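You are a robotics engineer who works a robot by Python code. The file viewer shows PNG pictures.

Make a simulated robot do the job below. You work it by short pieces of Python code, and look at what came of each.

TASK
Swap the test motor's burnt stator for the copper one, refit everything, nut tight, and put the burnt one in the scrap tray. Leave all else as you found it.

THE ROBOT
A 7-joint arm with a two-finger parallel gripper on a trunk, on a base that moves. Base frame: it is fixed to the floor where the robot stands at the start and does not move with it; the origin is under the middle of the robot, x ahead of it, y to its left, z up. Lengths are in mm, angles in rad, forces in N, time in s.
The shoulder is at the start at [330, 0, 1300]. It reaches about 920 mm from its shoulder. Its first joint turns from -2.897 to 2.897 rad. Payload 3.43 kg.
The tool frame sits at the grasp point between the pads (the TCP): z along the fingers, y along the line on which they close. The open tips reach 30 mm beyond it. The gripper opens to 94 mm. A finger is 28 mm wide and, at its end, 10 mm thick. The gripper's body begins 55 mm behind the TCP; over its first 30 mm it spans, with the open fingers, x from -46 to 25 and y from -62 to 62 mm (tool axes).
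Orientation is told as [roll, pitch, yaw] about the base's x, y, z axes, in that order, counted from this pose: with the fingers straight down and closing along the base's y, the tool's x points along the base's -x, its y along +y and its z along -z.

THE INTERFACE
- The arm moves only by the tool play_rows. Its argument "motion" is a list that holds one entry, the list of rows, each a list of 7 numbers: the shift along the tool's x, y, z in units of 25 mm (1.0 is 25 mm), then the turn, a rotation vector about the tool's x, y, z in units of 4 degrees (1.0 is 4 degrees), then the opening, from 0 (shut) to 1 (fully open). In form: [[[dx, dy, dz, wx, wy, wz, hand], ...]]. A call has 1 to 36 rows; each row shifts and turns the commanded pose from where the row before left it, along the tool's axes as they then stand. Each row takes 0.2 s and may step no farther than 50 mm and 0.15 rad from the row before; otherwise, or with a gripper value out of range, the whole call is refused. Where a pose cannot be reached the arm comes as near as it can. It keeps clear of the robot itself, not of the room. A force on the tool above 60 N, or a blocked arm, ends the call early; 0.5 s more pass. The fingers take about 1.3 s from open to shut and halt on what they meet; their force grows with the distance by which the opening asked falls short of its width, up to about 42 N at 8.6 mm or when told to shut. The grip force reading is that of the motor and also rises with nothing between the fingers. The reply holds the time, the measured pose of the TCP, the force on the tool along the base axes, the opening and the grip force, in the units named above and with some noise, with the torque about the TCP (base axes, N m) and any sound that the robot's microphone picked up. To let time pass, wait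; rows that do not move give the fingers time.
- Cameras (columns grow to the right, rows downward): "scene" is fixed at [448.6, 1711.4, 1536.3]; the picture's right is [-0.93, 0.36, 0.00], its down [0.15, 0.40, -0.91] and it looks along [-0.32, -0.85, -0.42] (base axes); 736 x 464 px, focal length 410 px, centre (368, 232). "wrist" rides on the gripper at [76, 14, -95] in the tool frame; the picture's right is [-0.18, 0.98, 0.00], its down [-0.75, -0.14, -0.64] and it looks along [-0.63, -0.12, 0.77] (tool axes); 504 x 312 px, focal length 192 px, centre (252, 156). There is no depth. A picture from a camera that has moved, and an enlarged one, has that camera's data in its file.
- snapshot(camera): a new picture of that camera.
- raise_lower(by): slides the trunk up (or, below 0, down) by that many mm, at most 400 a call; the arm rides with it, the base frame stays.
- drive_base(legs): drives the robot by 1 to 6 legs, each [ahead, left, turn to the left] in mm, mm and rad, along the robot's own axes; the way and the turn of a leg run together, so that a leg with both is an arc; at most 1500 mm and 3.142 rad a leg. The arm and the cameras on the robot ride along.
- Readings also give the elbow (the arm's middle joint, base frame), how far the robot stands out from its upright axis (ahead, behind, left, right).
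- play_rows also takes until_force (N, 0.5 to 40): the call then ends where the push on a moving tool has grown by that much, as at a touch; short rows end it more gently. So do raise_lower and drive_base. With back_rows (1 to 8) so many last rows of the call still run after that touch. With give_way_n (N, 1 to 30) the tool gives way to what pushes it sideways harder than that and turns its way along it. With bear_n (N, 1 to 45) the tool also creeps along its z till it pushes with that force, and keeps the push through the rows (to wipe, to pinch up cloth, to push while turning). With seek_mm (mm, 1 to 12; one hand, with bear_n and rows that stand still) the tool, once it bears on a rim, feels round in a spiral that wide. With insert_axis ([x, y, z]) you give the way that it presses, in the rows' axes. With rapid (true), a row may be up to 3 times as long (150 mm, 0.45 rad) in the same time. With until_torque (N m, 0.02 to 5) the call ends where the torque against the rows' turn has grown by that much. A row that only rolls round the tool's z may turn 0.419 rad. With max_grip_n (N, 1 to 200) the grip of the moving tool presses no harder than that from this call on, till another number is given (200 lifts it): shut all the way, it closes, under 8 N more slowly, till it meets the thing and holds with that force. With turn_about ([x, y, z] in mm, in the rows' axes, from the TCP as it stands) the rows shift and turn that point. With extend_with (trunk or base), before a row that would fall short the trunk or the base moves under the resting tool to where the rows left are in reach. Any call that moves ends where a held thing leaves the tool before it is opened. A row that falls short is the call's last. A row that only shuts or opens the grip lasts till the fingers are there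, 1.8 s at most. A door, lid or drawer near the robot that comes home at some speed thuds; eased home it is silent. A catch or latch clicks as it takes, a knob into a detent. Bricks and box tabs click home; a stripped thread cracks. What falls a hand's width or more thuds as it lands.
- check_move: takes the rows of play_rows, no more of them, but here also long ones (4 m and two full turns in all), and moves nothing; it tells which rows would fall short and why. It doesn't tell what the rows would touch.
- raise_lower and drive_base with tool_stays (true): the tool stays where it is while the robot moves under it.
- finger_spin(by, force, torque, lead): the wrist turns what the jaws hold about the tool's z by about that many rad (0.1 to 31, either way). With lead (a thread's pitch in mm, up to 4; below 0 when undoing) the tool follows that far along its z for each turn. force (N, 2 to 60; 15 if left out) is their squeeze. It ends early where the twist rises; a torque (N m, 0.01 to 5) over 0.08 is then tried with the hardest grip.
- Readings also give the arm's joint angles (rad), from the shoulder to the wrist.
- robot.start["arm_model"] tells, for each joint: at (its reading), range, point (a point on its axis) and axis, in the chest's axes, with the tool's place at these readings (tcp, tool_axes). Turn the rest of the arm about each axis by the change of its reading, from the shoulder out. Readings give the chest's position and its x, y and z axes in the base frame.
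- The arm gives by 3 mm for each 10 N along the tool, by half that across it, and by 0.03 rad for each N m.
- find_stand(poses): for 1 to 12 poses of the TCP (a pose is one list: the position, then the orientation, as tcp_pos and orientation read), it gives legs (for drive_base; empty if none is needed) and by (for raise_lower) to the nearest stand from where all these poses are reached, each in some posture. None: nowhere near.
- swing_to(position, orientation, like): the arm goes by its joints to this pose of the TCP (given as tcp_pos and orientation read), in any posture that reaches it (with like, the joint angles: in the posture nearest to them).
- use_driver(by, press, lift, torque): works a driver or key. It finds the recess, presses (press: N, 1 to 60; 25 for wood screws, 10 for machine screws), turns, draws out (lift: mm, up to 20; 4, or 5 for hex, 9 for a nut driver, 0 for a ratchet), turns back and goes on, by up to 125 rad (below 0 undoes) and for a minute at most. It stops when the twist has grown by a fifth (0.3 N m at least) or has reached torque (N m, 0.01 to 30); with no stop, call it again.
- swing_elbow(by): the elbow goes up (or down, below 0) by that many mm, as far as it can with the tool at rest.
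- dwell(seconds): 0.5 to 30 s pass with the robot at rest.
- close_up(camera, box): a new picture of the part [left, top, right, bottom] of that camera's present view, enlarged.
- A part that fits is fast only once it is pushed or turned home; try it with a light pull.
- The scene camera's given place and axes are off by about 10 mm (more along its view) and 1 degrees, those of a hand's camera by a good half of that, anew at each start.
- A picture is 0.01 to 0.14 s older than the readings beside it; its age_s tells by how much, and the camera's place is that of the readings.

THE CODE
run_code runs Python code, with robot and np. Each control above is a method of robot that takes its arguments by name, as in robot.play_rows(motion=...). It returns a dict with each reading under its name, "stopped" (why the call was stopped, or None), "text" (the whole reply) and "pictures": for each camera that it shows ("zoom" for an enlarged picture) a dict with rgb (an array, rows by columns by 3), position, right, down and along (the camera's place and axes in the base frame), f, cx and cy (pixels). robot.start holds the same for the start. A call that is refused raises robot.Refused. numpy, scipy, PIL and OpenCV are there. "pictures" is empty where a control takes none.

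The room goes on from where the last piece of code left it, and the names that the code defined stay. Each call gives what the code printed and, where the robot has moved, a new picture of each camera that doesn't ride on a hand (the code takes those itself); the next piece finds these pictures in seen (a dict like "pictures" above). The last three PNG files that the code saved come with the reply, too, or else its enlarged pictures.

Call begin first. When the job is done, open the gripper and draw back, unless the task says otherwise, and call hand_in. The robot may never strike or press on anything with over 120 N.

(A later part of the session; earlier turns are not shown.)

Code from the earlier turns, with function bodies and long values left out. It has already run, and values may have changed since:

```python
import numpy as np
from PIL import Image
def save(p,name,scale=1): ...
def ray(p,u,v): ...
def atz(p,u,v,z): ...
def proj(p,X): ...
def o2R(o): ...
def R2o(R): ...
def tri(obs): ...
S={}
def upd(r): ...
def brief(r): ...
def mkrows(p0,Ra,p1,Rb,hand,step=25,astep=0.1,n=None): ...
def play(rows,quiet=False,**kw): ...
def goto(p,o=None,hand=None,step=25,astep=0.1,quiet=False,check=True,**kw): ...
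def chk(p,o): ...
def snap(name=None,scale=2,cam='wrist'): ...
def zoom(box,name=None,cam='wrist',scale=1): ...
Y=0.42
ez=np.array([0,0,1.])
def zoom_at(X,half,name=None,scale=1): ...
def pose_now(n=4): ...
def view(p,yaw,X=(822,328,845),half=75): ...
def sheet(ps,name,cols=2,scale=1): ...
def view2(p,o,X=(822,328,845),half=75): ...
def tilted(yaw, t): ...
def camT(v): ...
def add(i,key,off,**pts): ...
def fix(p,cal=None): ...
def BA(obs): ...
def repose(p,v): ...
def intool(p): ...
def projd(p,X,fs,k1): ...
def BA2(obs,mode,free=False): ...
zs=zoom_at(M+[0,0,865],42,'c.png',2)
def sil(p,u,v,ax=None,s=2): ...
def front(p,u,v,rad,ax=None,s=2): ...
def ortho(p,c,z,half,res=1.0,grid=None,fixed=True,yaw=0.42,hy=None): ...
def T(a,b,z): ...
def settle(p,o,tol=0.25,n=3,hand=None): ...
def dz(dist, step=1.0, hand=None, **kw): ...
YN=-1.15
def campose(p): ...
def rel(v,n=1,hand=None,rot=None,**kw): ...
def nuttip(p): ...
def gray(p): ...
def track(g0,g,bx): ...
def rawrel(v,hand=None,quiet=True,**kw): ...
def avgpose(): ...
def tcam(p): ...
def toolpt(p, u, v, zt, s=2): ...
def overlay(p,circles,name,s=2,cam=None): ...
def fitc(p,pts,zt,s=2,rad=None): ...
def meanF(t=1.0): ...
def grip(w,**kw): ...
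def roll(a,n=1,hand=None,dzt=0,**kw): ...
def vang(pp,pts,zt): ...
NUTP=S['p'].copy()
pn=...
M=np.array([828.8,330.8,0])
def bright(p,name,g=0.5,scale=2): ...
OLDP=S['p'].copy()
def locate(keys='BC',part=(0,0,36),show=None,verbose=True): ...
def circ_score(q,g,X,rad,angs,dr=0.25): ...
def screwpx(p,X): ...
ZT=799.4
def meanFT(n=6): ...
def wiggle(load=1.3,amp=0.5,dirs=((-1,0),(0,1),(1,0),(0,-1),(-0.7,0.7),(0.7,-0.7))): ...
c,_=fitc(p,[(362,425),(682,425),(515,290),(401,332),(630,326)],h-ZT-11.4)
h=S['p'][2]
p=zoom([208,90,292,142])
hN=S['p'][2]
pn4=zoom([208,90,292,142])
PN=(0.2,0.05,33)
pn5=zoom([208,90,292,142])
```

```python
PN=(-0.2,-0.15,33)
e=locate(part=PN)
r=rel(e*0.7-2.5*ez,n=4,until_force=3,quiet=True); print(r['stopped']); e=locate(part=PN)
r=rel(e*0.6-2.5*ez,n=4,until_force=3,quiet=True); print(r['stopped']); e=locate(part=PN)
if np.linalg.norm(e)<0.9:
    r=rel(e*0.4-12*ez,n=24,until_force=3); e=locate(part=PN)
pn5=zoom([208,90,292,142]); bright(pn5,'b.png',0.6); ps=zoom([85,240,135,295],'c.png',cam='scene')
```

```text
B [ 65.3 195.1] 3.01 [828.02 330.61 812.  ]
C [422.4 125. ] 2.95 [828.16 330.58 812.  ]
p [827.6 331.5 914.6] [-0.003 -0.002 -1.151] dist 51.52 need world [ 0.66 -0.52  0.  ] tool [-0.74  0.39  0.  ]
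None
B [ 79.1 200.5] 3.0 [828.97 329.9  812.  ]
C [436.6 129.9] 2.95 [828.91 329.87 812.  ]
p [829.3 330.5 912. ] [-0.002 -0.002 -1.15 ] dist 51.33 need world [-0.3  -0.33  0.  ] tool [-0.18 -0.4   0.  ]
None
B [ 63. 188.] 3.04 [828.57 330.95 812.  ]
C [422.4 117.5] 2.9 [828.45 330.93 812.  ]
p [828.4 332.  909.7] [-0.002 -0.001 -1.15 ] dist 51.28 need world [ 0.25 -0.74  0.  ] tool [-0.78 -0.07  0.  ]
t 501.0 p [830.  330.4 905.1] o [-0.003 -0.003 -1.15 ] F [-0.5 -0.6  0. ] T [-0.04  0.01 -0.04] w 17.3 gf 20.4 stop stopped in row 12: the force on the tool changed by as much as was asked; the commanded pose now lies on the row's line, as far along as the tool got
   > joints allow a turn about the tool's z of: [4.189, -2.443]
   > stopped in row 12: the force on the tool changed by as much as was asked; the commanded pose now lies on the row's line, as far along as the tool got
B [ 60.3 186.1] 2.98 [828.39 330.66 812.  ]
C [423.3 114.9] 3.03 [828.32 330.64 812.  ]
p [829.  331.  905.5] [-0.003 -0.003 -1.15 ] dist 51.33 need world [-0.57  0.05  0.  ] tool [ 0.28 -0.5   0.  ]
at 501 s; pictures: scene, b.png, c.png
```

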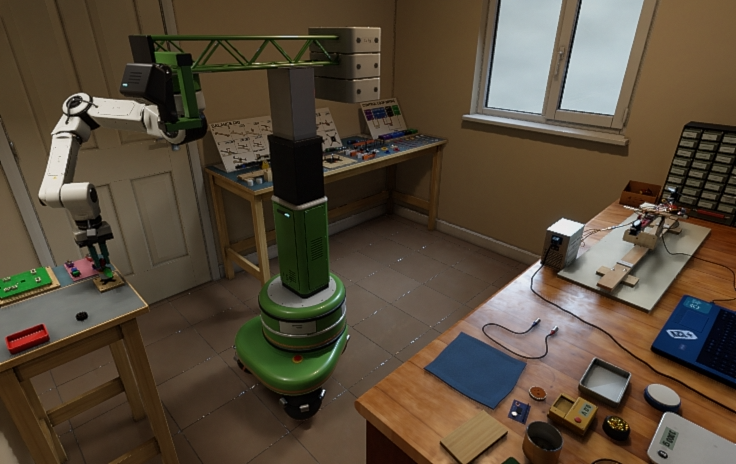

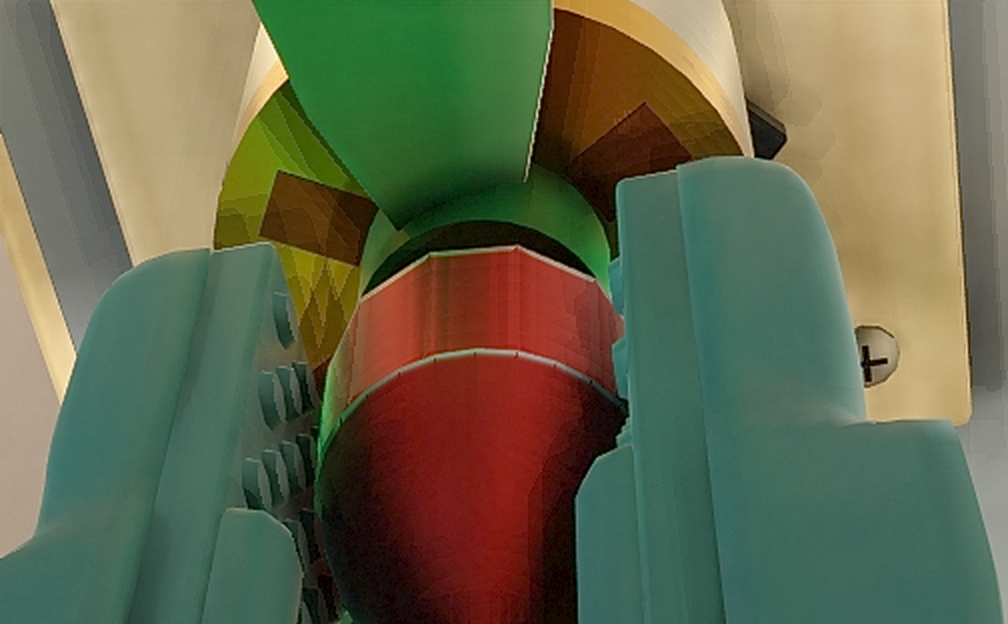

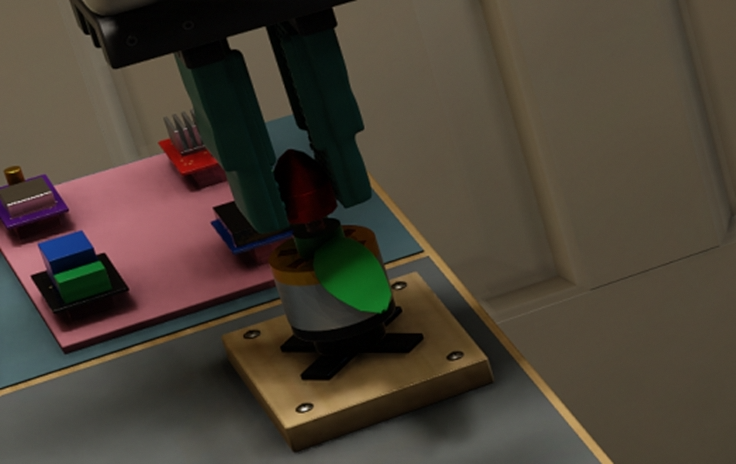

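```python
r=rel(e*0.9-1.0*ez,n=3); print(meanF(0.5)); e=locate(part=PN)
r=rel(e*0.4-6*ez,n=12,until_force=4); print(meanF(0.5)); e=locate(part=PN)
pn5=zoom([208,90,292,142]); bright(pn5,'b.png',0.6); ps=zoom([85,240,135,295],'c.png',cam='scene')
```

```text
t 502.1 p [829.5 330.4 905.1] o [-0.001 -0.003 -1.15 ] F [ 1.9 -2.4  1.3] T [-0.05 -0.06 -0.02] w 17.3 gf 20.0 stop None
   > joints allow a turn about the tool's z of: [4.189, -2.443]
[ 2.05 -1.7   2.05]
B [ 60.6 195. ] 3.0 [828.27 330.06 812.  ]
C [423. 123.] 2.95 [828.2  330.04 812.  ]
p [827.9 330.  905. ] [ 0.    -0.005 -1.151] dist 51.33 need world [0.27 0.48 0.  ] tool [ 0.33  0.44 -0.  ]
t 505.2 p [827.7 329.4 901.7] o [ 0.    -0.005 -1.151] F [ 3.1 -2.4  1.1] T [-0.05 -0.08 -0.01] w 17.3 gf 20.2 stop stopped in row 8: the force on the tool changed by as much as was asked; the commanded pose now lies on the row's line, as far along as the tool got
   > joints allow a turn about the tool's z of: [4.189, -2.443]
   > stopped in row 8: the force on the tool changed by as much as was asked; the commanded pose now lies on the row's line, as far along as the tool got
[ 2.76 -1.76  1.06]
B [ 64.7 189.3] 2.98 [827.78 330.49 812.  ]
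C [429.3 119.3] 2.95 [827.74 330.21 812.  ]
p [828. 330. 902.] [-0.    -0.004 -1.151] dist 51.25 need world [-0.24  0.7   0.  ] tool [ 0.74  0.06 -0.  ]
at 506 s; pictures: scene, b.png, c.png
```

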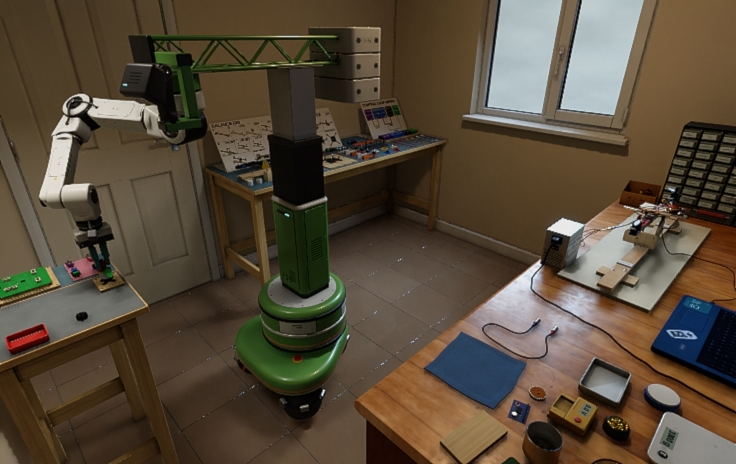

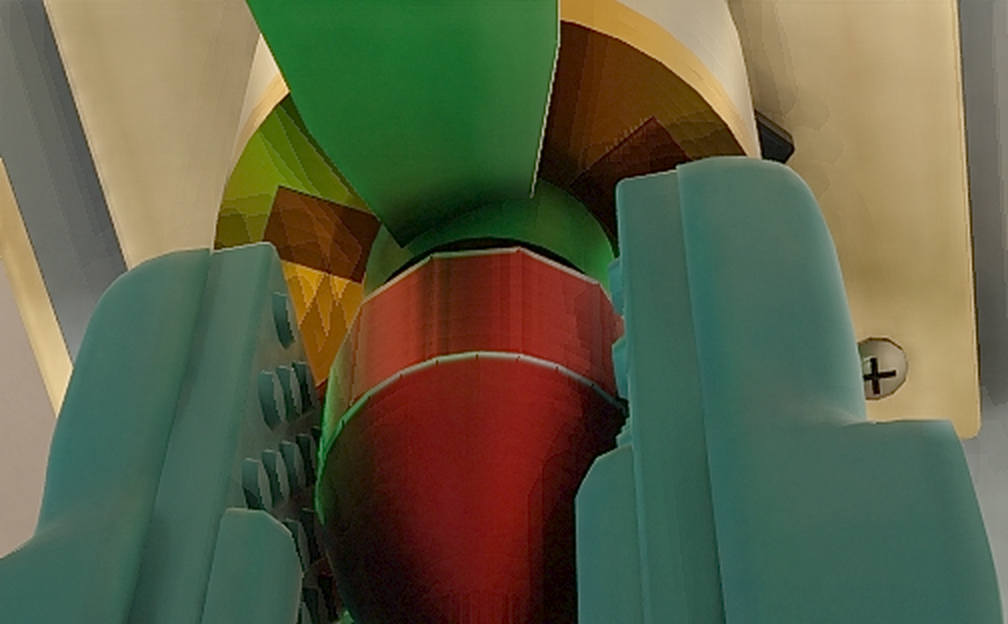

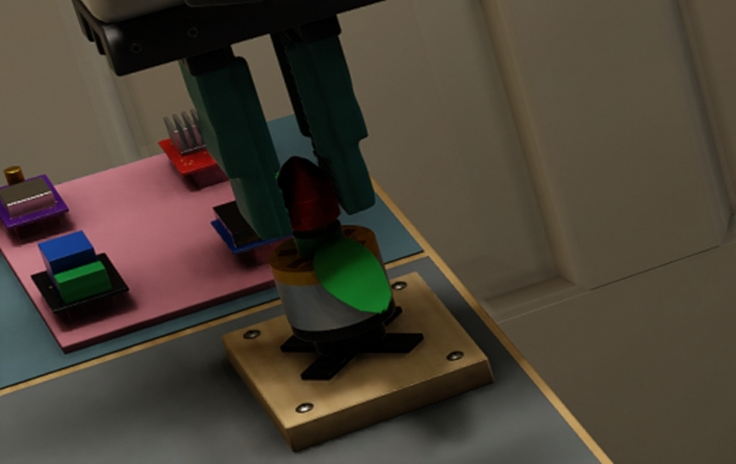

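```python
r=rel([0.4,-0.25,-0.9],n=2); print(meanF(0.5))
for i in range(3):
    r=roll(1.1,6,dzt=0.2,until_torque=0.15); 
    if r['stopped']: break
print(meanF(0.5)); print(avgpose())
pn5=zoom([208,90,292,142]); bright(pn5,'b.png',0.6); ps=zoom([85,240,135,295],'c.png',cam='scene')
```

```text
t 506.6 p [827.7 329.4 901.6] o [-0.001 -0.005 -1.151] F [ 2.2 -2.7  1.1] T [-0.04 -0.12 -0.01] w 17.3 gf 19.6 stop None
   > joints allow a turn about the tool's z of: [4.189, -2.443]
[ 1.47 -3.62  1.37]
t 508.7 p [827.2 329.6 901.4] o [ 0.003 -0.006 -2.243] F [-0.7 -2.9  3.9] T [-0.05 -0.02  0.  ] w 17.3 gf 20.4 stop None
   > joints allow a turn about the tool's z of: [3.142, -3.665]
t 510.4 p [828.9 331.5 900.7] o [0.006 0.002 2.934] F [-1.1  0.1  0.1] T [-0.01  0.04  0.05] w 17.3 gf 20.9 stop None
   > joints allow a turn about the tool's z of: [2.094, -4.712]
t 511.9 p [829.3 331.8 900.5] o [ 0.001 -0.003  1.834] F [-1.9  2.4  0.5] T [ 0.03 -0.01  0.06] w 17.3 gf 20.1 stop None
   > joints allow a turn about the tool's z of: [0.873, -5.76]
[-1.95  3.18  1.14]
(array([829.07223944, 332.17110706, 901.46847149]), array([ 0.00328901, -0.00356955,  1.83124585]))
at 513 s; pictures: scene, b.png, c.png
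```

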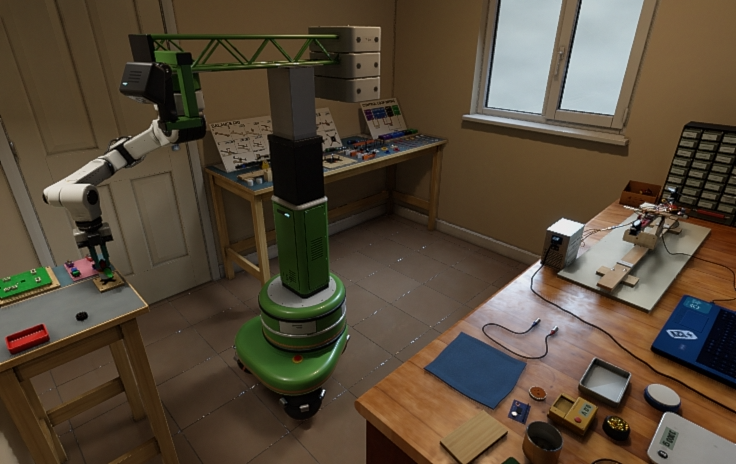

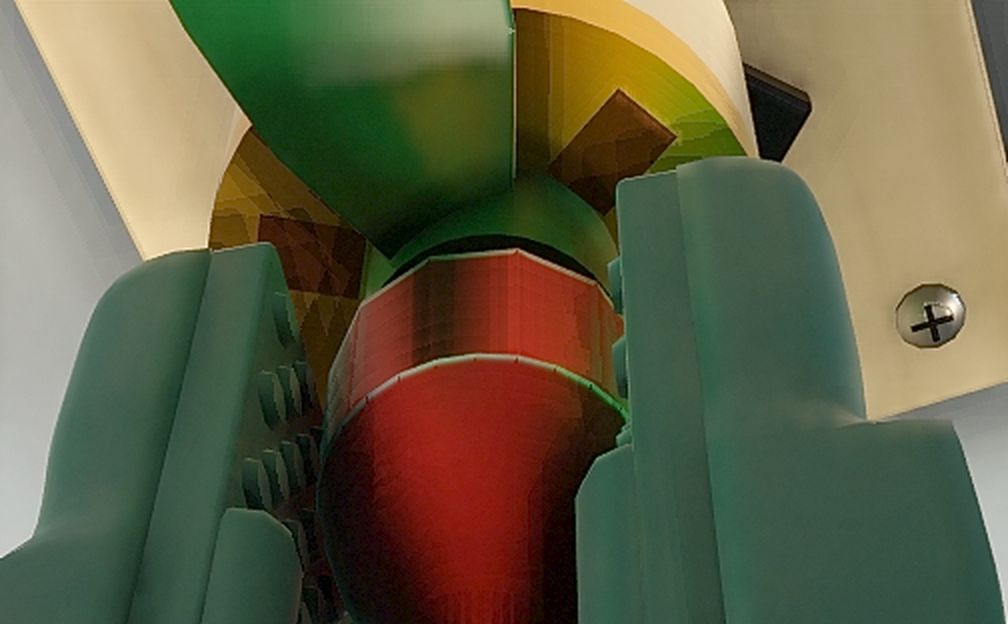

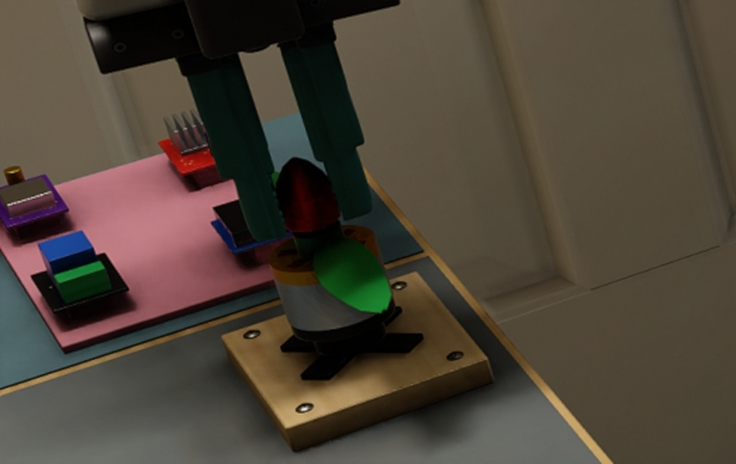

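```python
z0=S['p'][2]
r=dz(3,0.5,until_force=4); print(meanF(0.5)); print(avgpose())
```

```text
t 514.6 p [829.3 331.8 900.5] o [0.005 0.001 1.838] F [-0.8  0.7 -0.1] T [-0.02  0.05 -0.05] w 17.3 gf 20.0 stop stopped in row 6: the force on the tool changed by as much as was asked; the commanded pose now lies on the row's line, as far along as the tool got
   > joints allow a turn about the tool's z of: [0.873, -5.76]
   > stopped in row 6: the force on the tool changed by as much as was asked; the commanded pose now lies on the row's line, as far along as the tool got
[-0.67  0.01  1.04]
(array([829.31920858, 332.05529861, 901.22826916]), array([ 0.00377848, -0.00028379,  1.83693868]))
at 516 s; pictures: scene
```

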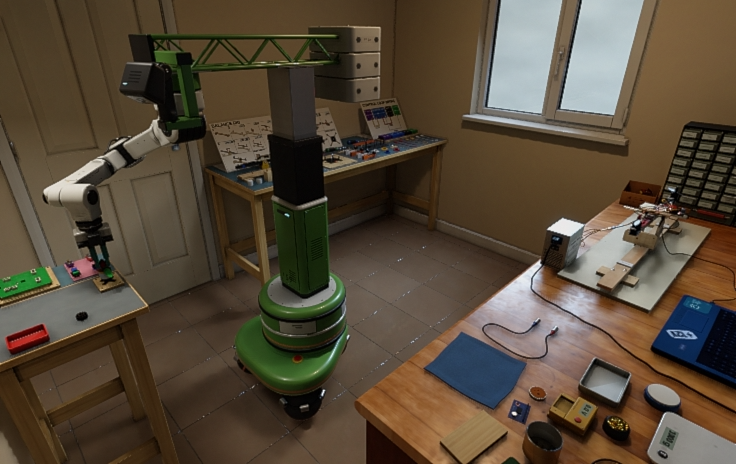

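```python
grip(29); r=roll(-3.3,11); 
e=locate(part=(0,0,28))
p=zoom([208,90,292,142]); overlay(bright(p,'b.png',0.7),[([0,0,21.8],9.3)],'b.png'); ps=zoom([85,240,135,295],'c.png',cam='scene')
```

```text
t 516.3 p [828.1 330.6 900.9] o [0.005 0.001 1.838] F [-0.5 -0.5  0. ] T [0.02 0.   0.02] w 29.2 gf 0.1 stop None
   > mean force: [-0.42, 0.28, 0.68]
   > joints allow a turn about the tool's z of: [0.873, -5.76]
t 519.0 p [827.6 330.7 901.1] o [ 0.    -0.004 -1.142] F [0.  0.1 0.2] T [ 0.   -0.02 -0.03] w 29.2 gf 0.0 stop None
   > joints allow a turn about the tool's z of: [4.189, -2.443]
B [ 68.  193.4] 3.05 [828.27 330.37 812.  ]
C [433.  123.6] 2.95 [828.27 330.27 812.  ]
p [828.  330.6 901.3] [ 0.    -0.002 -1.147] dist 51.36 need world [ 0.22 -0.19  0.  ] tool [-0.26  0.12  0.  ]
at 520 s; pictures: scene, b.png, c.png
```

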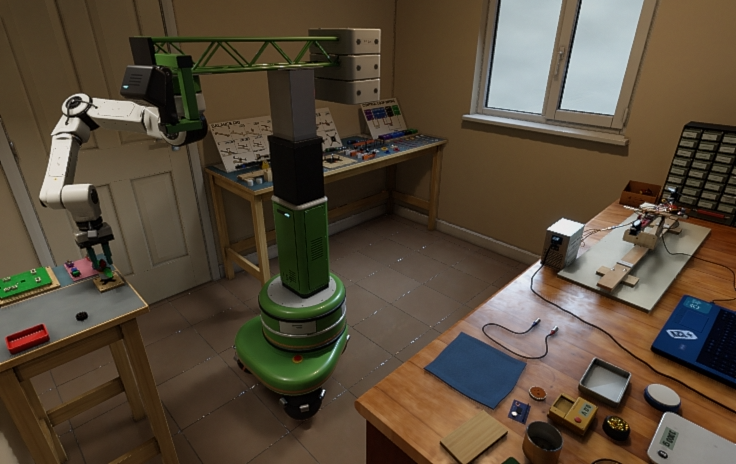

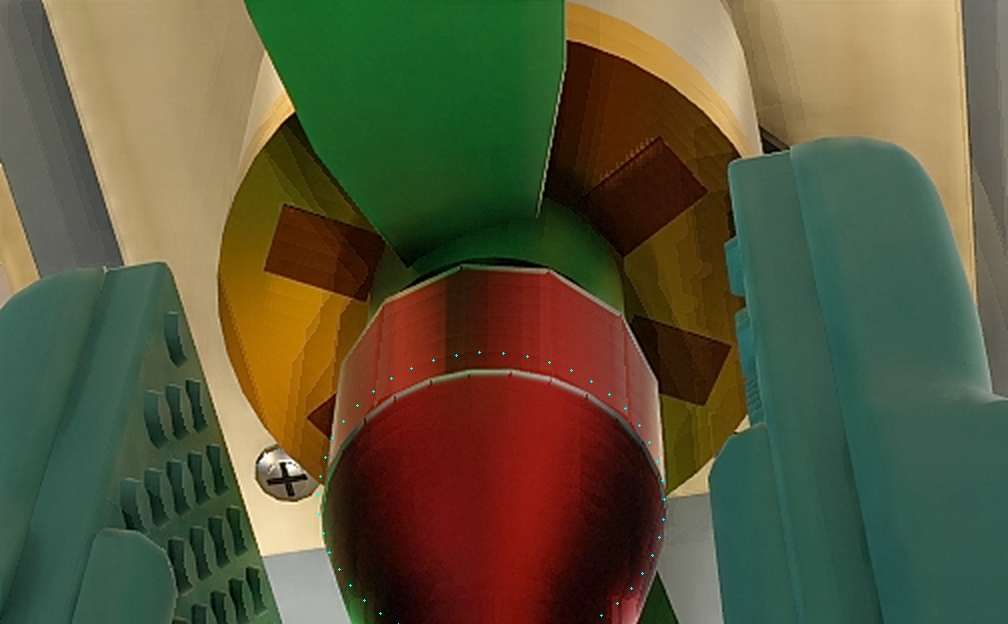

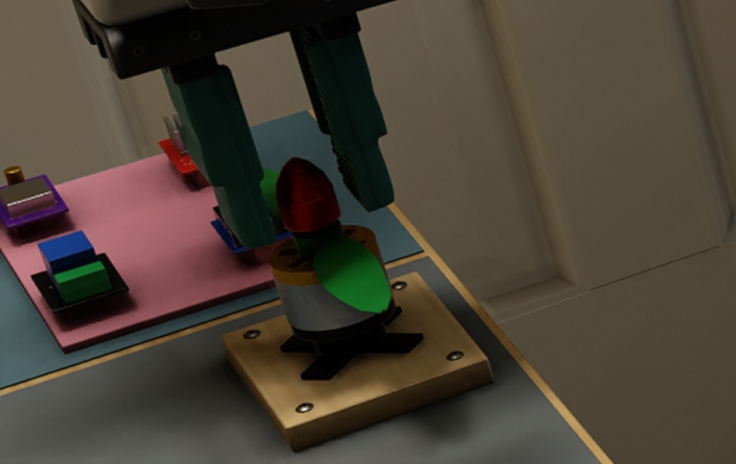

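```python
r=upd(robot.finger_spin(by=15.0,force=20,lead=1.0)); brief(r); print(r['joint angles']); S['hand']=r['grip_width']/94
p=zoom([208,90,292,142]); overlay(bright(p,'b.png',0.7),[([0,0,21.8],9.3)],'b.png'); ps=zoom([85,240,135,295],'c.png',cam='scene')
```

```text
t 569.2 p [828.4 331.  899.6] o [0.001 0.002 2.699] F [0.4 0.  0.4] T [0.   0.02 0.  ] w 28.2 gf 0.0 stop None
   > mean force: [-0.3, -0.06, -0.79]
   > fingers rolled: 14.992
   > strokes: 6
[1.299, 1.466, -2.056, 2.089, -1.923, 1.215, 1.756]
at 569 s; pictures: scene, b.png, c.png
```

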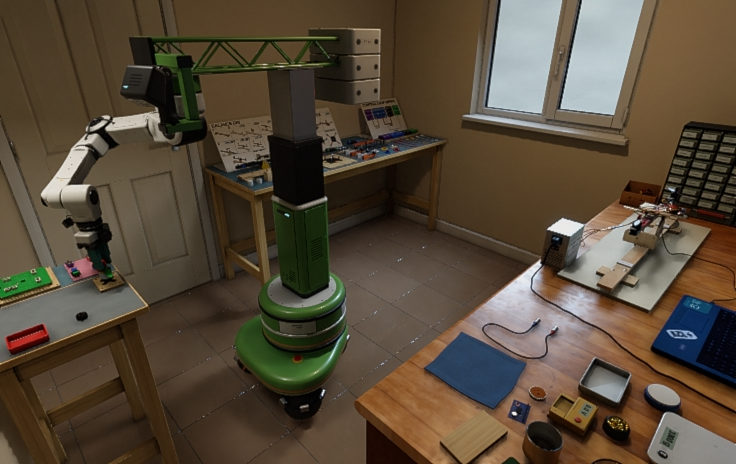

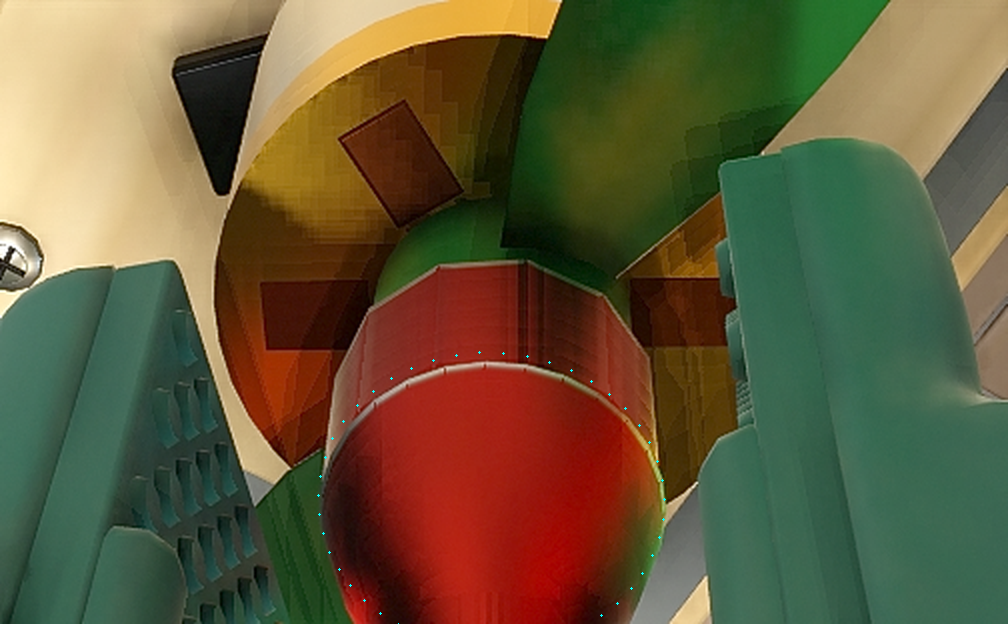

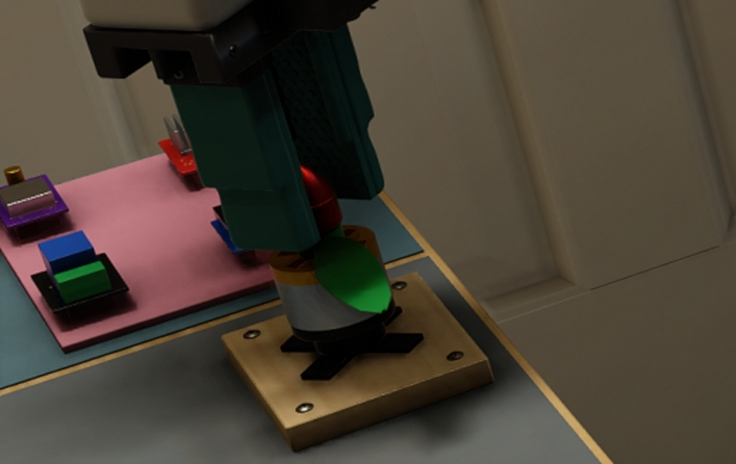

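```python
roll(-2.6,9,quiet=True)
r=upd(robot.finger_spin(by=12.0,force=20,lead=1.0,torque=0.25)); brief(r); print(r['joint angles']); S['hand']=r['grip_width']/94
p=zoom([208,90,292,142]); overlay(bright(p,'b.png',0.7),[([0,0,21.8],9.3)],'b.png'); ps=zoom([85,240,135,295],'c.png',cam='scene')
```

```text
t 628.6 p [828.4 330.7 897.3] o [-0.002 -0.017 -1.252] F [ 0.4  0.4 -0.4] T [ 0.03  0.03 -0.01] w 29.3 gf 0.0 stop the twist at the wrist rose to the torque asked for
   > mean force: [-0.43, 0.3, 0.4]
   > fingers rolled: 10.751
   > strokes: 7
   > stopped: the twist at the wrist rose to the torque asked for
[1.07, 1.731, -2.307, 2.072, -1.813, 0.866, -0.422]
at 629 s; pictures: scene, b.png, c.png
```

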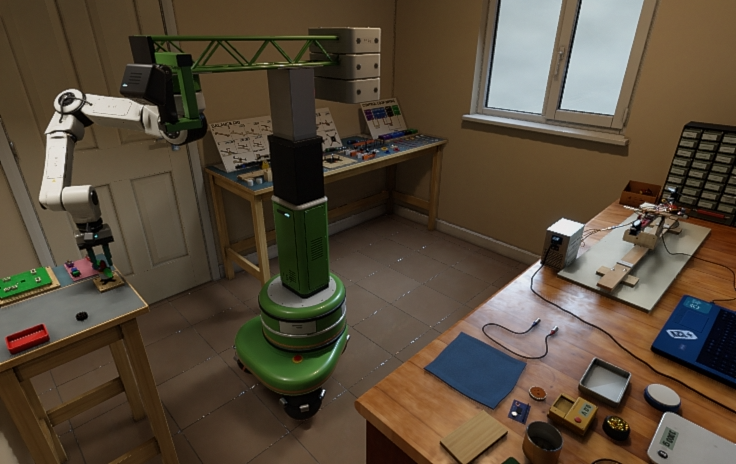

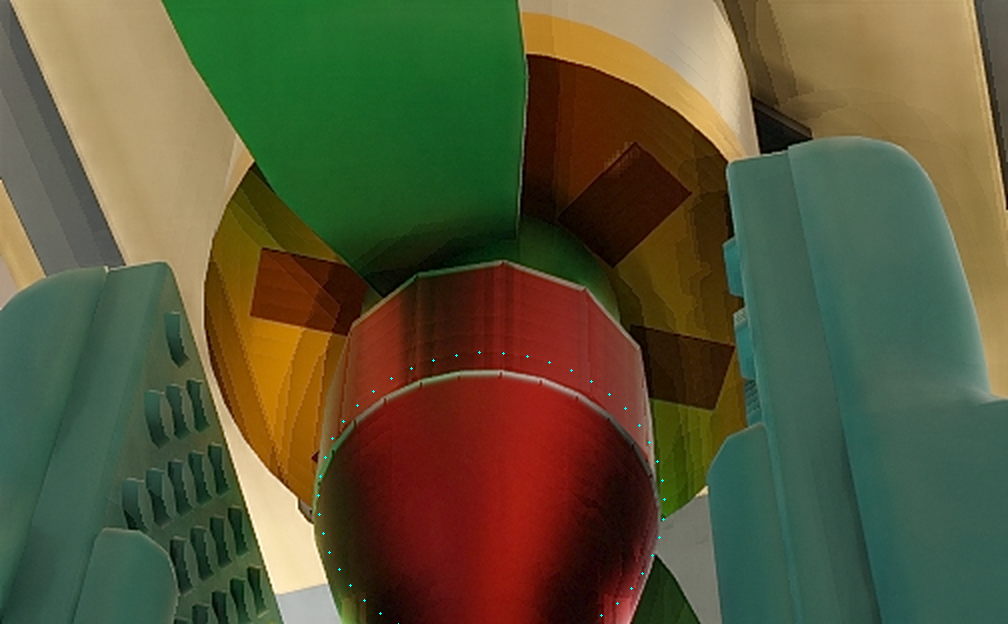

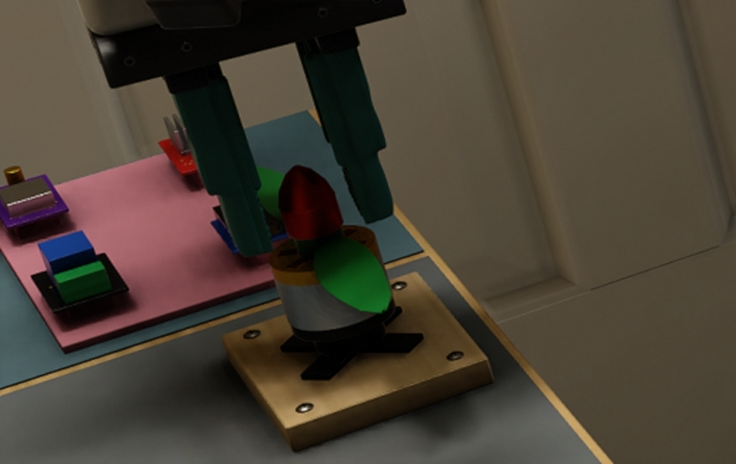

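```python
goto(S['p'],[0,0,R2o(S['R'])[2]],quiet=True)
e=locate(part=(-0.3,0,28))
pa=zoom([208,90,292,142])
grip(0,max_grip_n=200); print(meanFT(3)); y0=R2o(S['R'])[2]
n=0
for i in range(14):
    r=roll(0.012,1,quiet=True); n+=1; tq=r['torque'][2]; Ft,Tt=meanFT(2)
    print(i,tq,Tt.round(3),Ft.round(1),round(R2o(S['R'])[2]-y0,3),S['r']['grip_width'],[l for l in r['text'].split('\n') if 'sound' in l or 'heard' in l])
    if abs(Tt[2])>0.22 or abs(tq)>0.27: break
roll(-0.008,1,quiet=True)
grip(29); pb=zoom([208,90,292,142]); sheet([bright(pa,'a.png',0.7),bright(pb,'a.png',0.7)],'a.png',scale=1.5)
```

```text
B [ 73.6 212.6] 2.9 [828.49 330.57 812.  ]
C [439.6  94.6] 2.95 [828.74 330.88 812.  ]
p [828.8 331.4 898. ] [-0.002  0.002 -1.253] dist 51.75 need world [-0.25 -0.46  0.  ] tool [-0.36 -0.39  0.  ]
t 630.5 p [829.3 330.5 897.4] o [-0.002  0.002 -1.252] F [-1.5 -0.2 -0.1] T [0.02 0.01 0.  ] w 17.2 gf 41.7 stop None
   > mean force: [-0.25, -0.1, 0.18]
   > joints allow a turn about the tool's z of: [4.014, -2.618]
(array([-0.19989684, -1.29847343, -0.1014736 ]), array([0.02424714, 0.00100912, 0.00666268]))
0 0.15 [-0.003  0.025 -0.225] [ 1.9  1.3 -1.1] -0.005 17.2 []
t 634.6 p [828.  330.6 896.8] o [-0.004  0.002 -1.255] F [ 0.3  0.5 -0.1] T [ 0.02 -0.03 -0.01] w 29.2 gf 0.1 stop None
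   > mean force: [0.46, 1.71, 0.64]
   > joints allow a turn about the tool's z of: [4.014, -2.618]
at 635 s; pictures: scene, a.png
```

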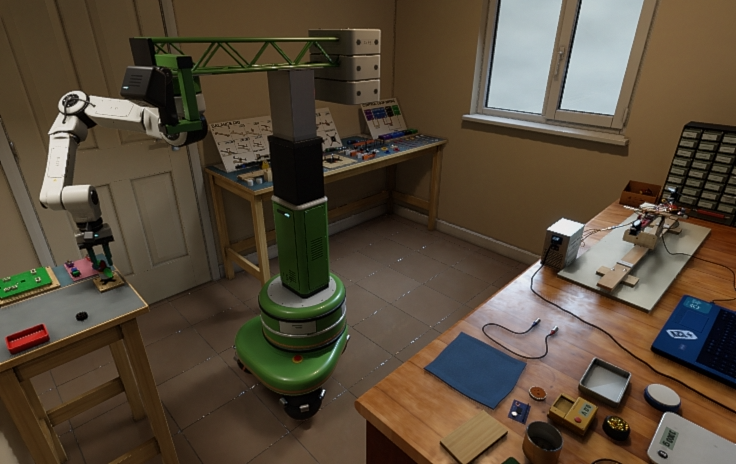

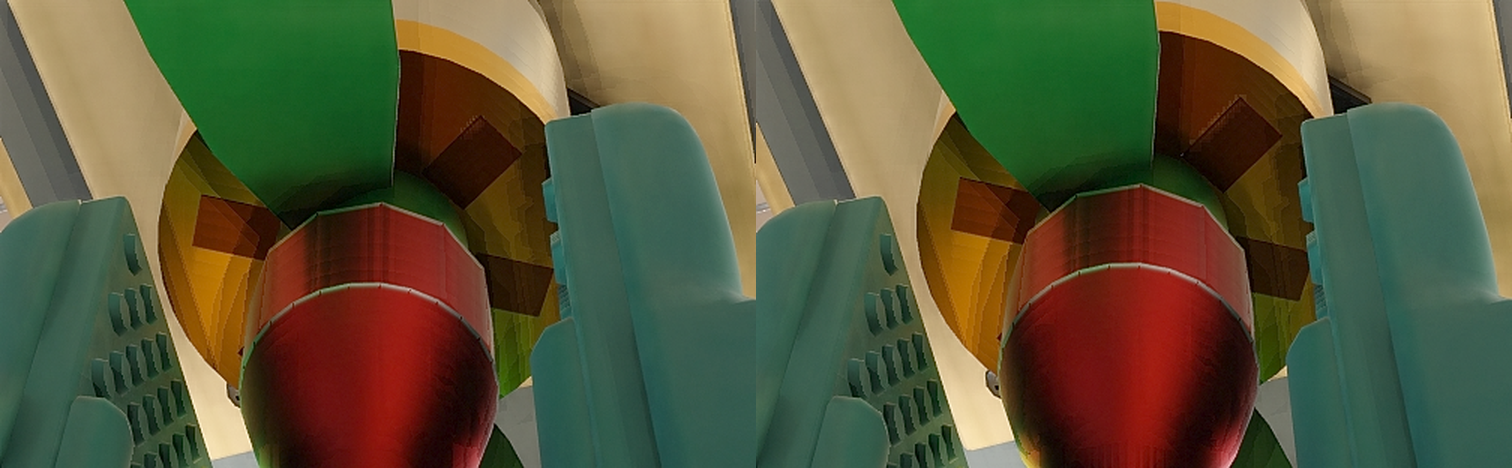

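```python
dz(50,10,quiet=True)
yaw=-0.2; dd=np.array([np.cos(yaw),np.sin(yaw),0])
goto(M+[0,0,965]-30*dd,[0,0,yaw],hand=1.0,quiet=True)
chk(M+[0,0,950]-100*dd,tilted(yaw,0.5))
goto(M+[0,0,950]-100*dd,tilted(yaw,0.5),quiet=True)
chk(M+[0,0,890]-100*dd,tilted(yaw,0.62))
goto(M+[0,0,890]-100*dd,tilted(yaw,0.62),quiet=True,until_force=5); print(avgpose(),S['r']['joint angles'])
zf=zoom_at(M+[0,0,848],80,'a.png',2); zf2=zoom_at(M+[0,0,865],42)
sheet([bright(zs,'b.png',0.7),bright(zf2,'b.png',0.7)],'b.png',scale=1.5)
```

```text
would fall short: row 3, 4 (row 3: joint 4 at its end (1 is at the shoulder); short by 5.0 mm and 0.035 rad; the last pose is in reach with the trunk moved by 50.0 mm; with extend_with the robot looks for a place from which the rows are in reach)
every row is in reach
(array([730.45581613, 350.61889674, 890.22600702]), array([-0.00388856, -0.61946108, -0.19776661])) [0.511, 1.484, -2.522, 2.496, -2.608, 1.74, -0.253]
at 644 s; pictures: scene, a.png, b.png
```

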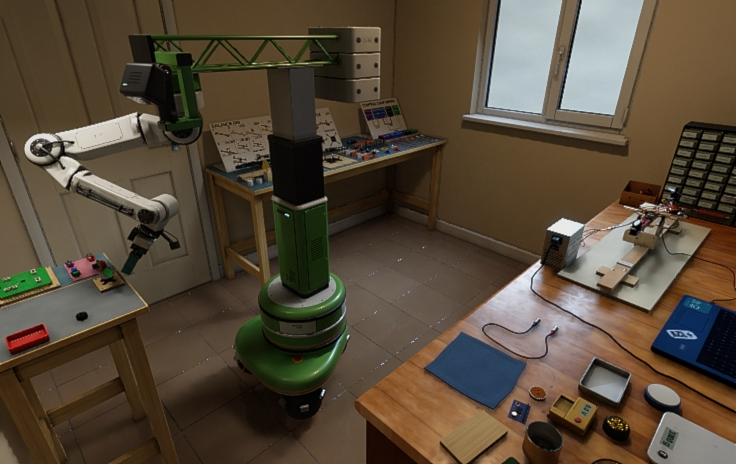

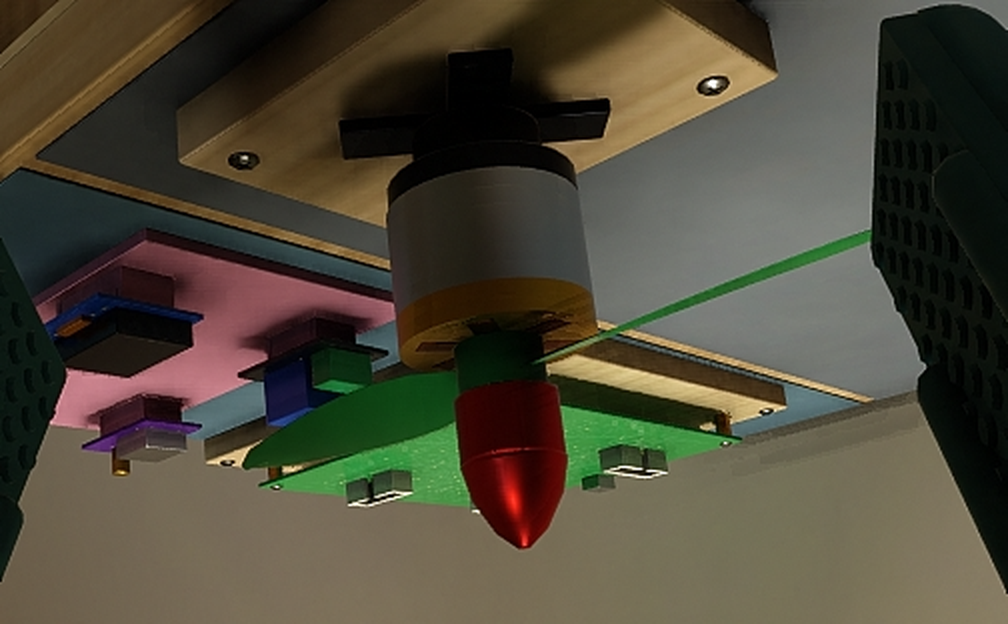

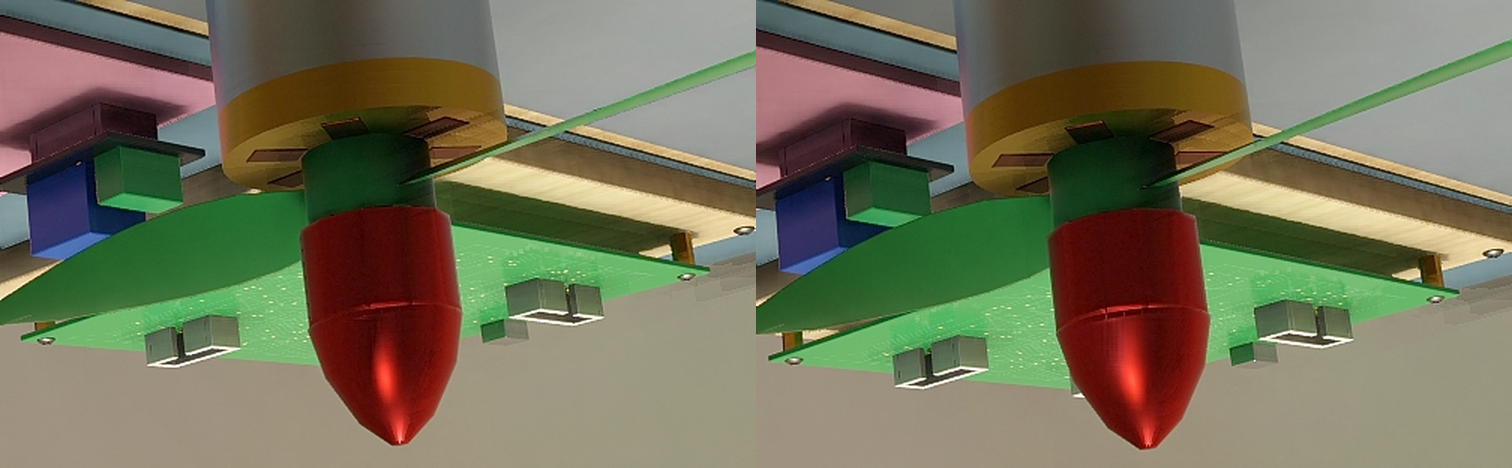

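```python
goto(M+[0,0,945]-100*dd,tilted(yaw,0.4),quiet=True)
goto([790,420,960],[0,0,-0.5],quiet=True)
goto(T(215,165,930),[0,0,Y],hand=44/94,quiet=True); print(avgpose(),S['r']['joint angles'])
pt=snap('a.png'); 
Image.fromarray(ortho(pt,T(245,165,0),820,80,0.2,10,hy=80)).save('b.png')
goto(T(230,120,930),[0,0,YN],quiet=True); print(avgpose(),S['r']['joint angles'])
pt2=snap('c.png')
```

```text
(array([955.29513865, 567.81960326, 933.18286025]), array([ 0.00544048, -0.00713033,  0.42391308])) [0.525, 1.623, -2.124, 1.401, -1.407, 1.028, -2.318]
(array([989.46673426, 534.68384363, 930.13337667]), array([ 0.00056109, -0.00224576, -1.15469883])) [0.557, 1.656, -2.204, 1.335, -1.306, 0.984, -0.885]
at 653 s; pictures: scene, a.png, b.png, c.png
```

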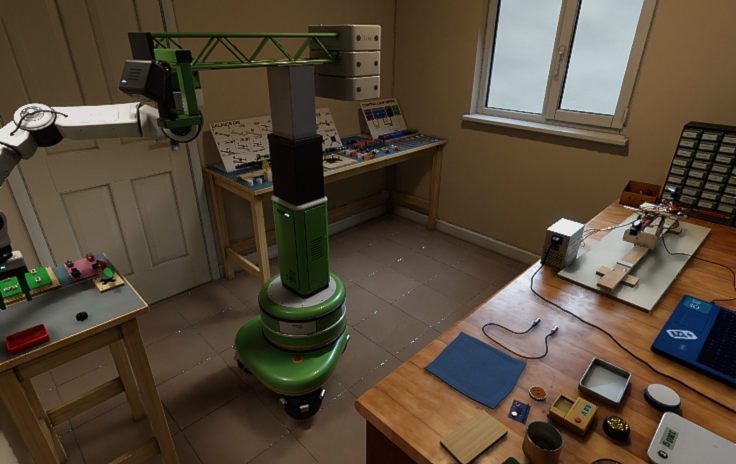

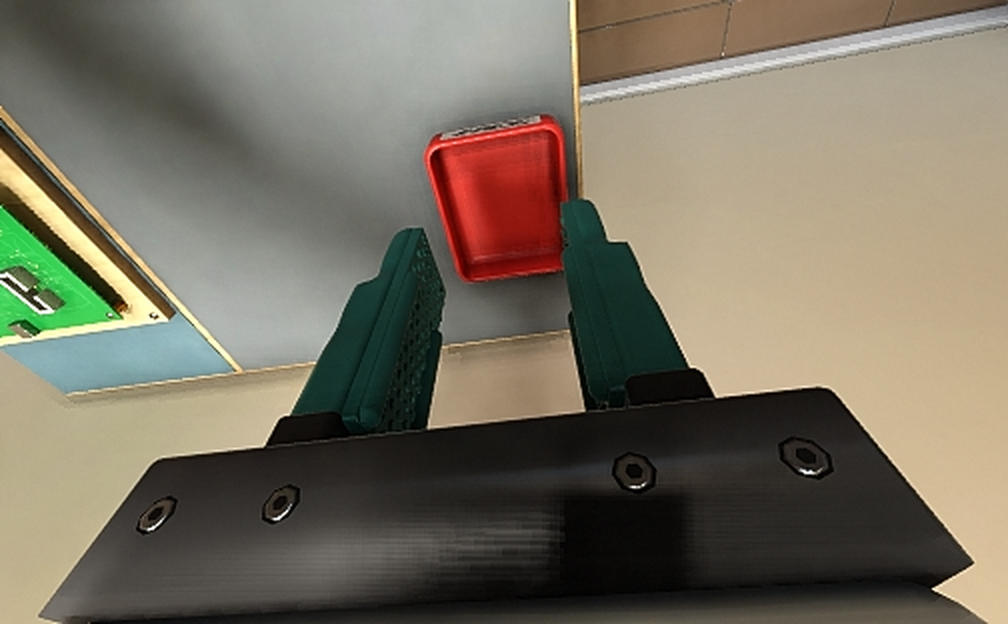

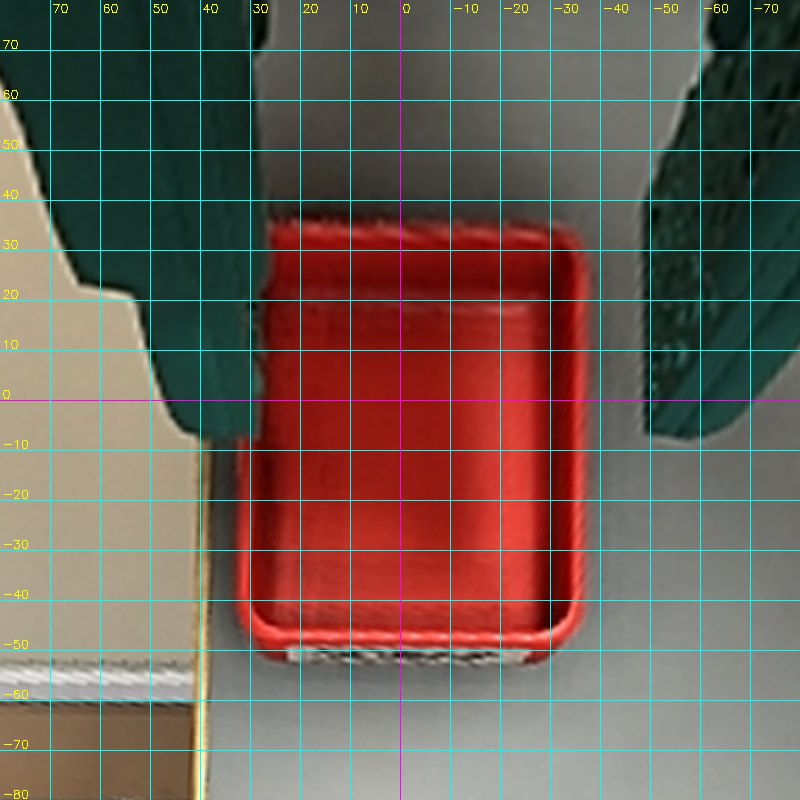

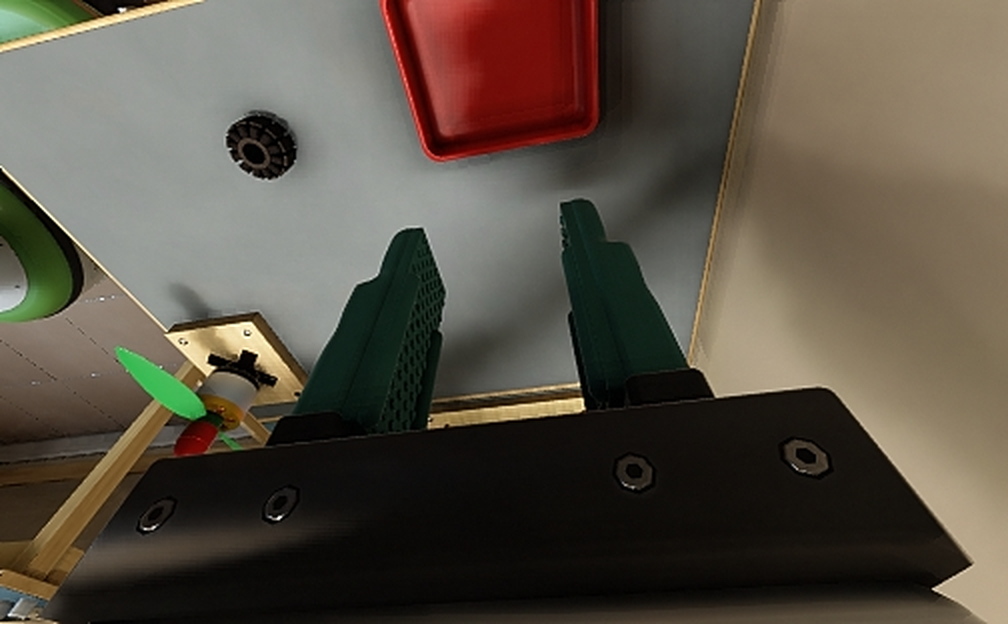

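```python
print(tri([(fix(pt),430/2,152/2),(fix(pt2),432/2,156/2)]),tri([(fix(pt),465/2,278/2),(fix(pt2),594/2,131/2)]))
goto(OLDP+[0,0,70],[0,0,YN],quiet=True)
goto(OLDP+[0,0,1],[0,0,YN],step=10,until_force=4); print(avgpose())
p=zoom([198,80,302,182]); h=S['p'][2]
overlay(bright(p,'a.png',0.5),[([0,0,h-817.3],7.5)],'a.png')
```

```text
(array([955.91938218, 533.77214541, 822.50472671]), [0.53, 0.53]) (array([1028.57538239,  562.61312156,  818.4469382 ]), [0.56, 0.56])
t 658.2 p [869.2 512.4 835.6] o [ 0.    -0.002 -1.148] F [ 1.   0.6 -0.6] T [-0.01  0.03 -0.01] w 43.8 gf 0.1 stop None
   > joints allow a turn about the tool's z of: [4.189, -2.443]
(array([868.1856653 , 512.60145569, 835.57294794]), array([ 0.00068317, -0.00095799, -1.1449909 ]))
at 659 s; pictures: scene, a.png
```

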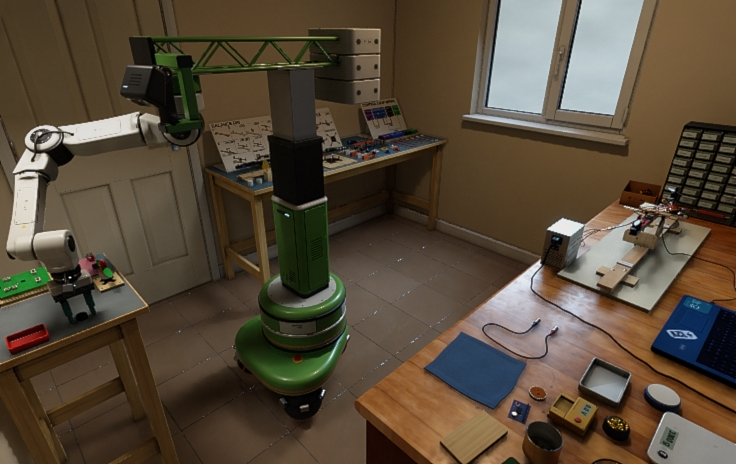

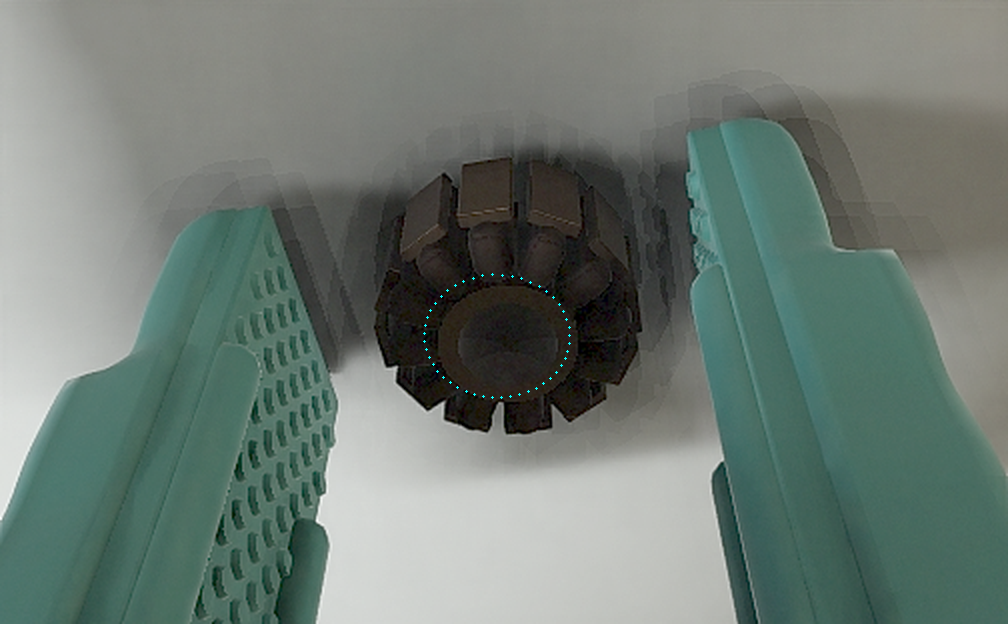

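```python
rawrel([-0.5,1.0,0]); grip(0,max_grip_n=20)
dz(10,2,quiet=True); dz(45,12,quiet=True)
TR=T(239,163,0); print(TR)
chk(TR+[0,0,835],[0,0,YN])
goto(TR+[0,0,890],[0,0,YN],step=15,quiet=True)
goto(TR+[0,0,868],[0,0,YN],step=8,until_force=3); print(avgpose(),S['r']['joint angles'])
pt3=snap('a.png'); ps=zoom([0,290,90,360],'c.png',cam='scene')
Image.fromarray(ortho(pt3,S['p'],821,60,0.15,10,hy=60)).save('b.png')
```

```text
t 661.5 p [869.4 514.1 836.1] o [-0.006  0.001 -1.146] F [-1.2  0.5  1. ] T [ 0.01 -0.02  0.01] w 27.6 gf 19.8 stop None
   > mean force: [-0.05, -0.05, 0.3]
   > joints allow a turn about the tool's z of: [4.189, -2.443]
[980.56330289 577.08824555   0.        ]
every row is in reach
t 667.7 p [980.1 575.5 867.7] o [-0.002  0.002 -1.154] F [ 0.6 -0.9 -0.1] T [-0.01  0.   -0.03] w 27.5 gf 19.9 stop None
   > joints allow a turn about the tool's z of: [4.014, -2.094]
(array([980.44173736, 575.67403554, 868.11464289]), array([-0.00149876,  0.00203232, -1.15387441])) [0.48, 1.48, -2.107, 1.192, -1.447, 1.04, -0.853]
at 668 s; pictures: scene, a.png, c.png, b.png
```

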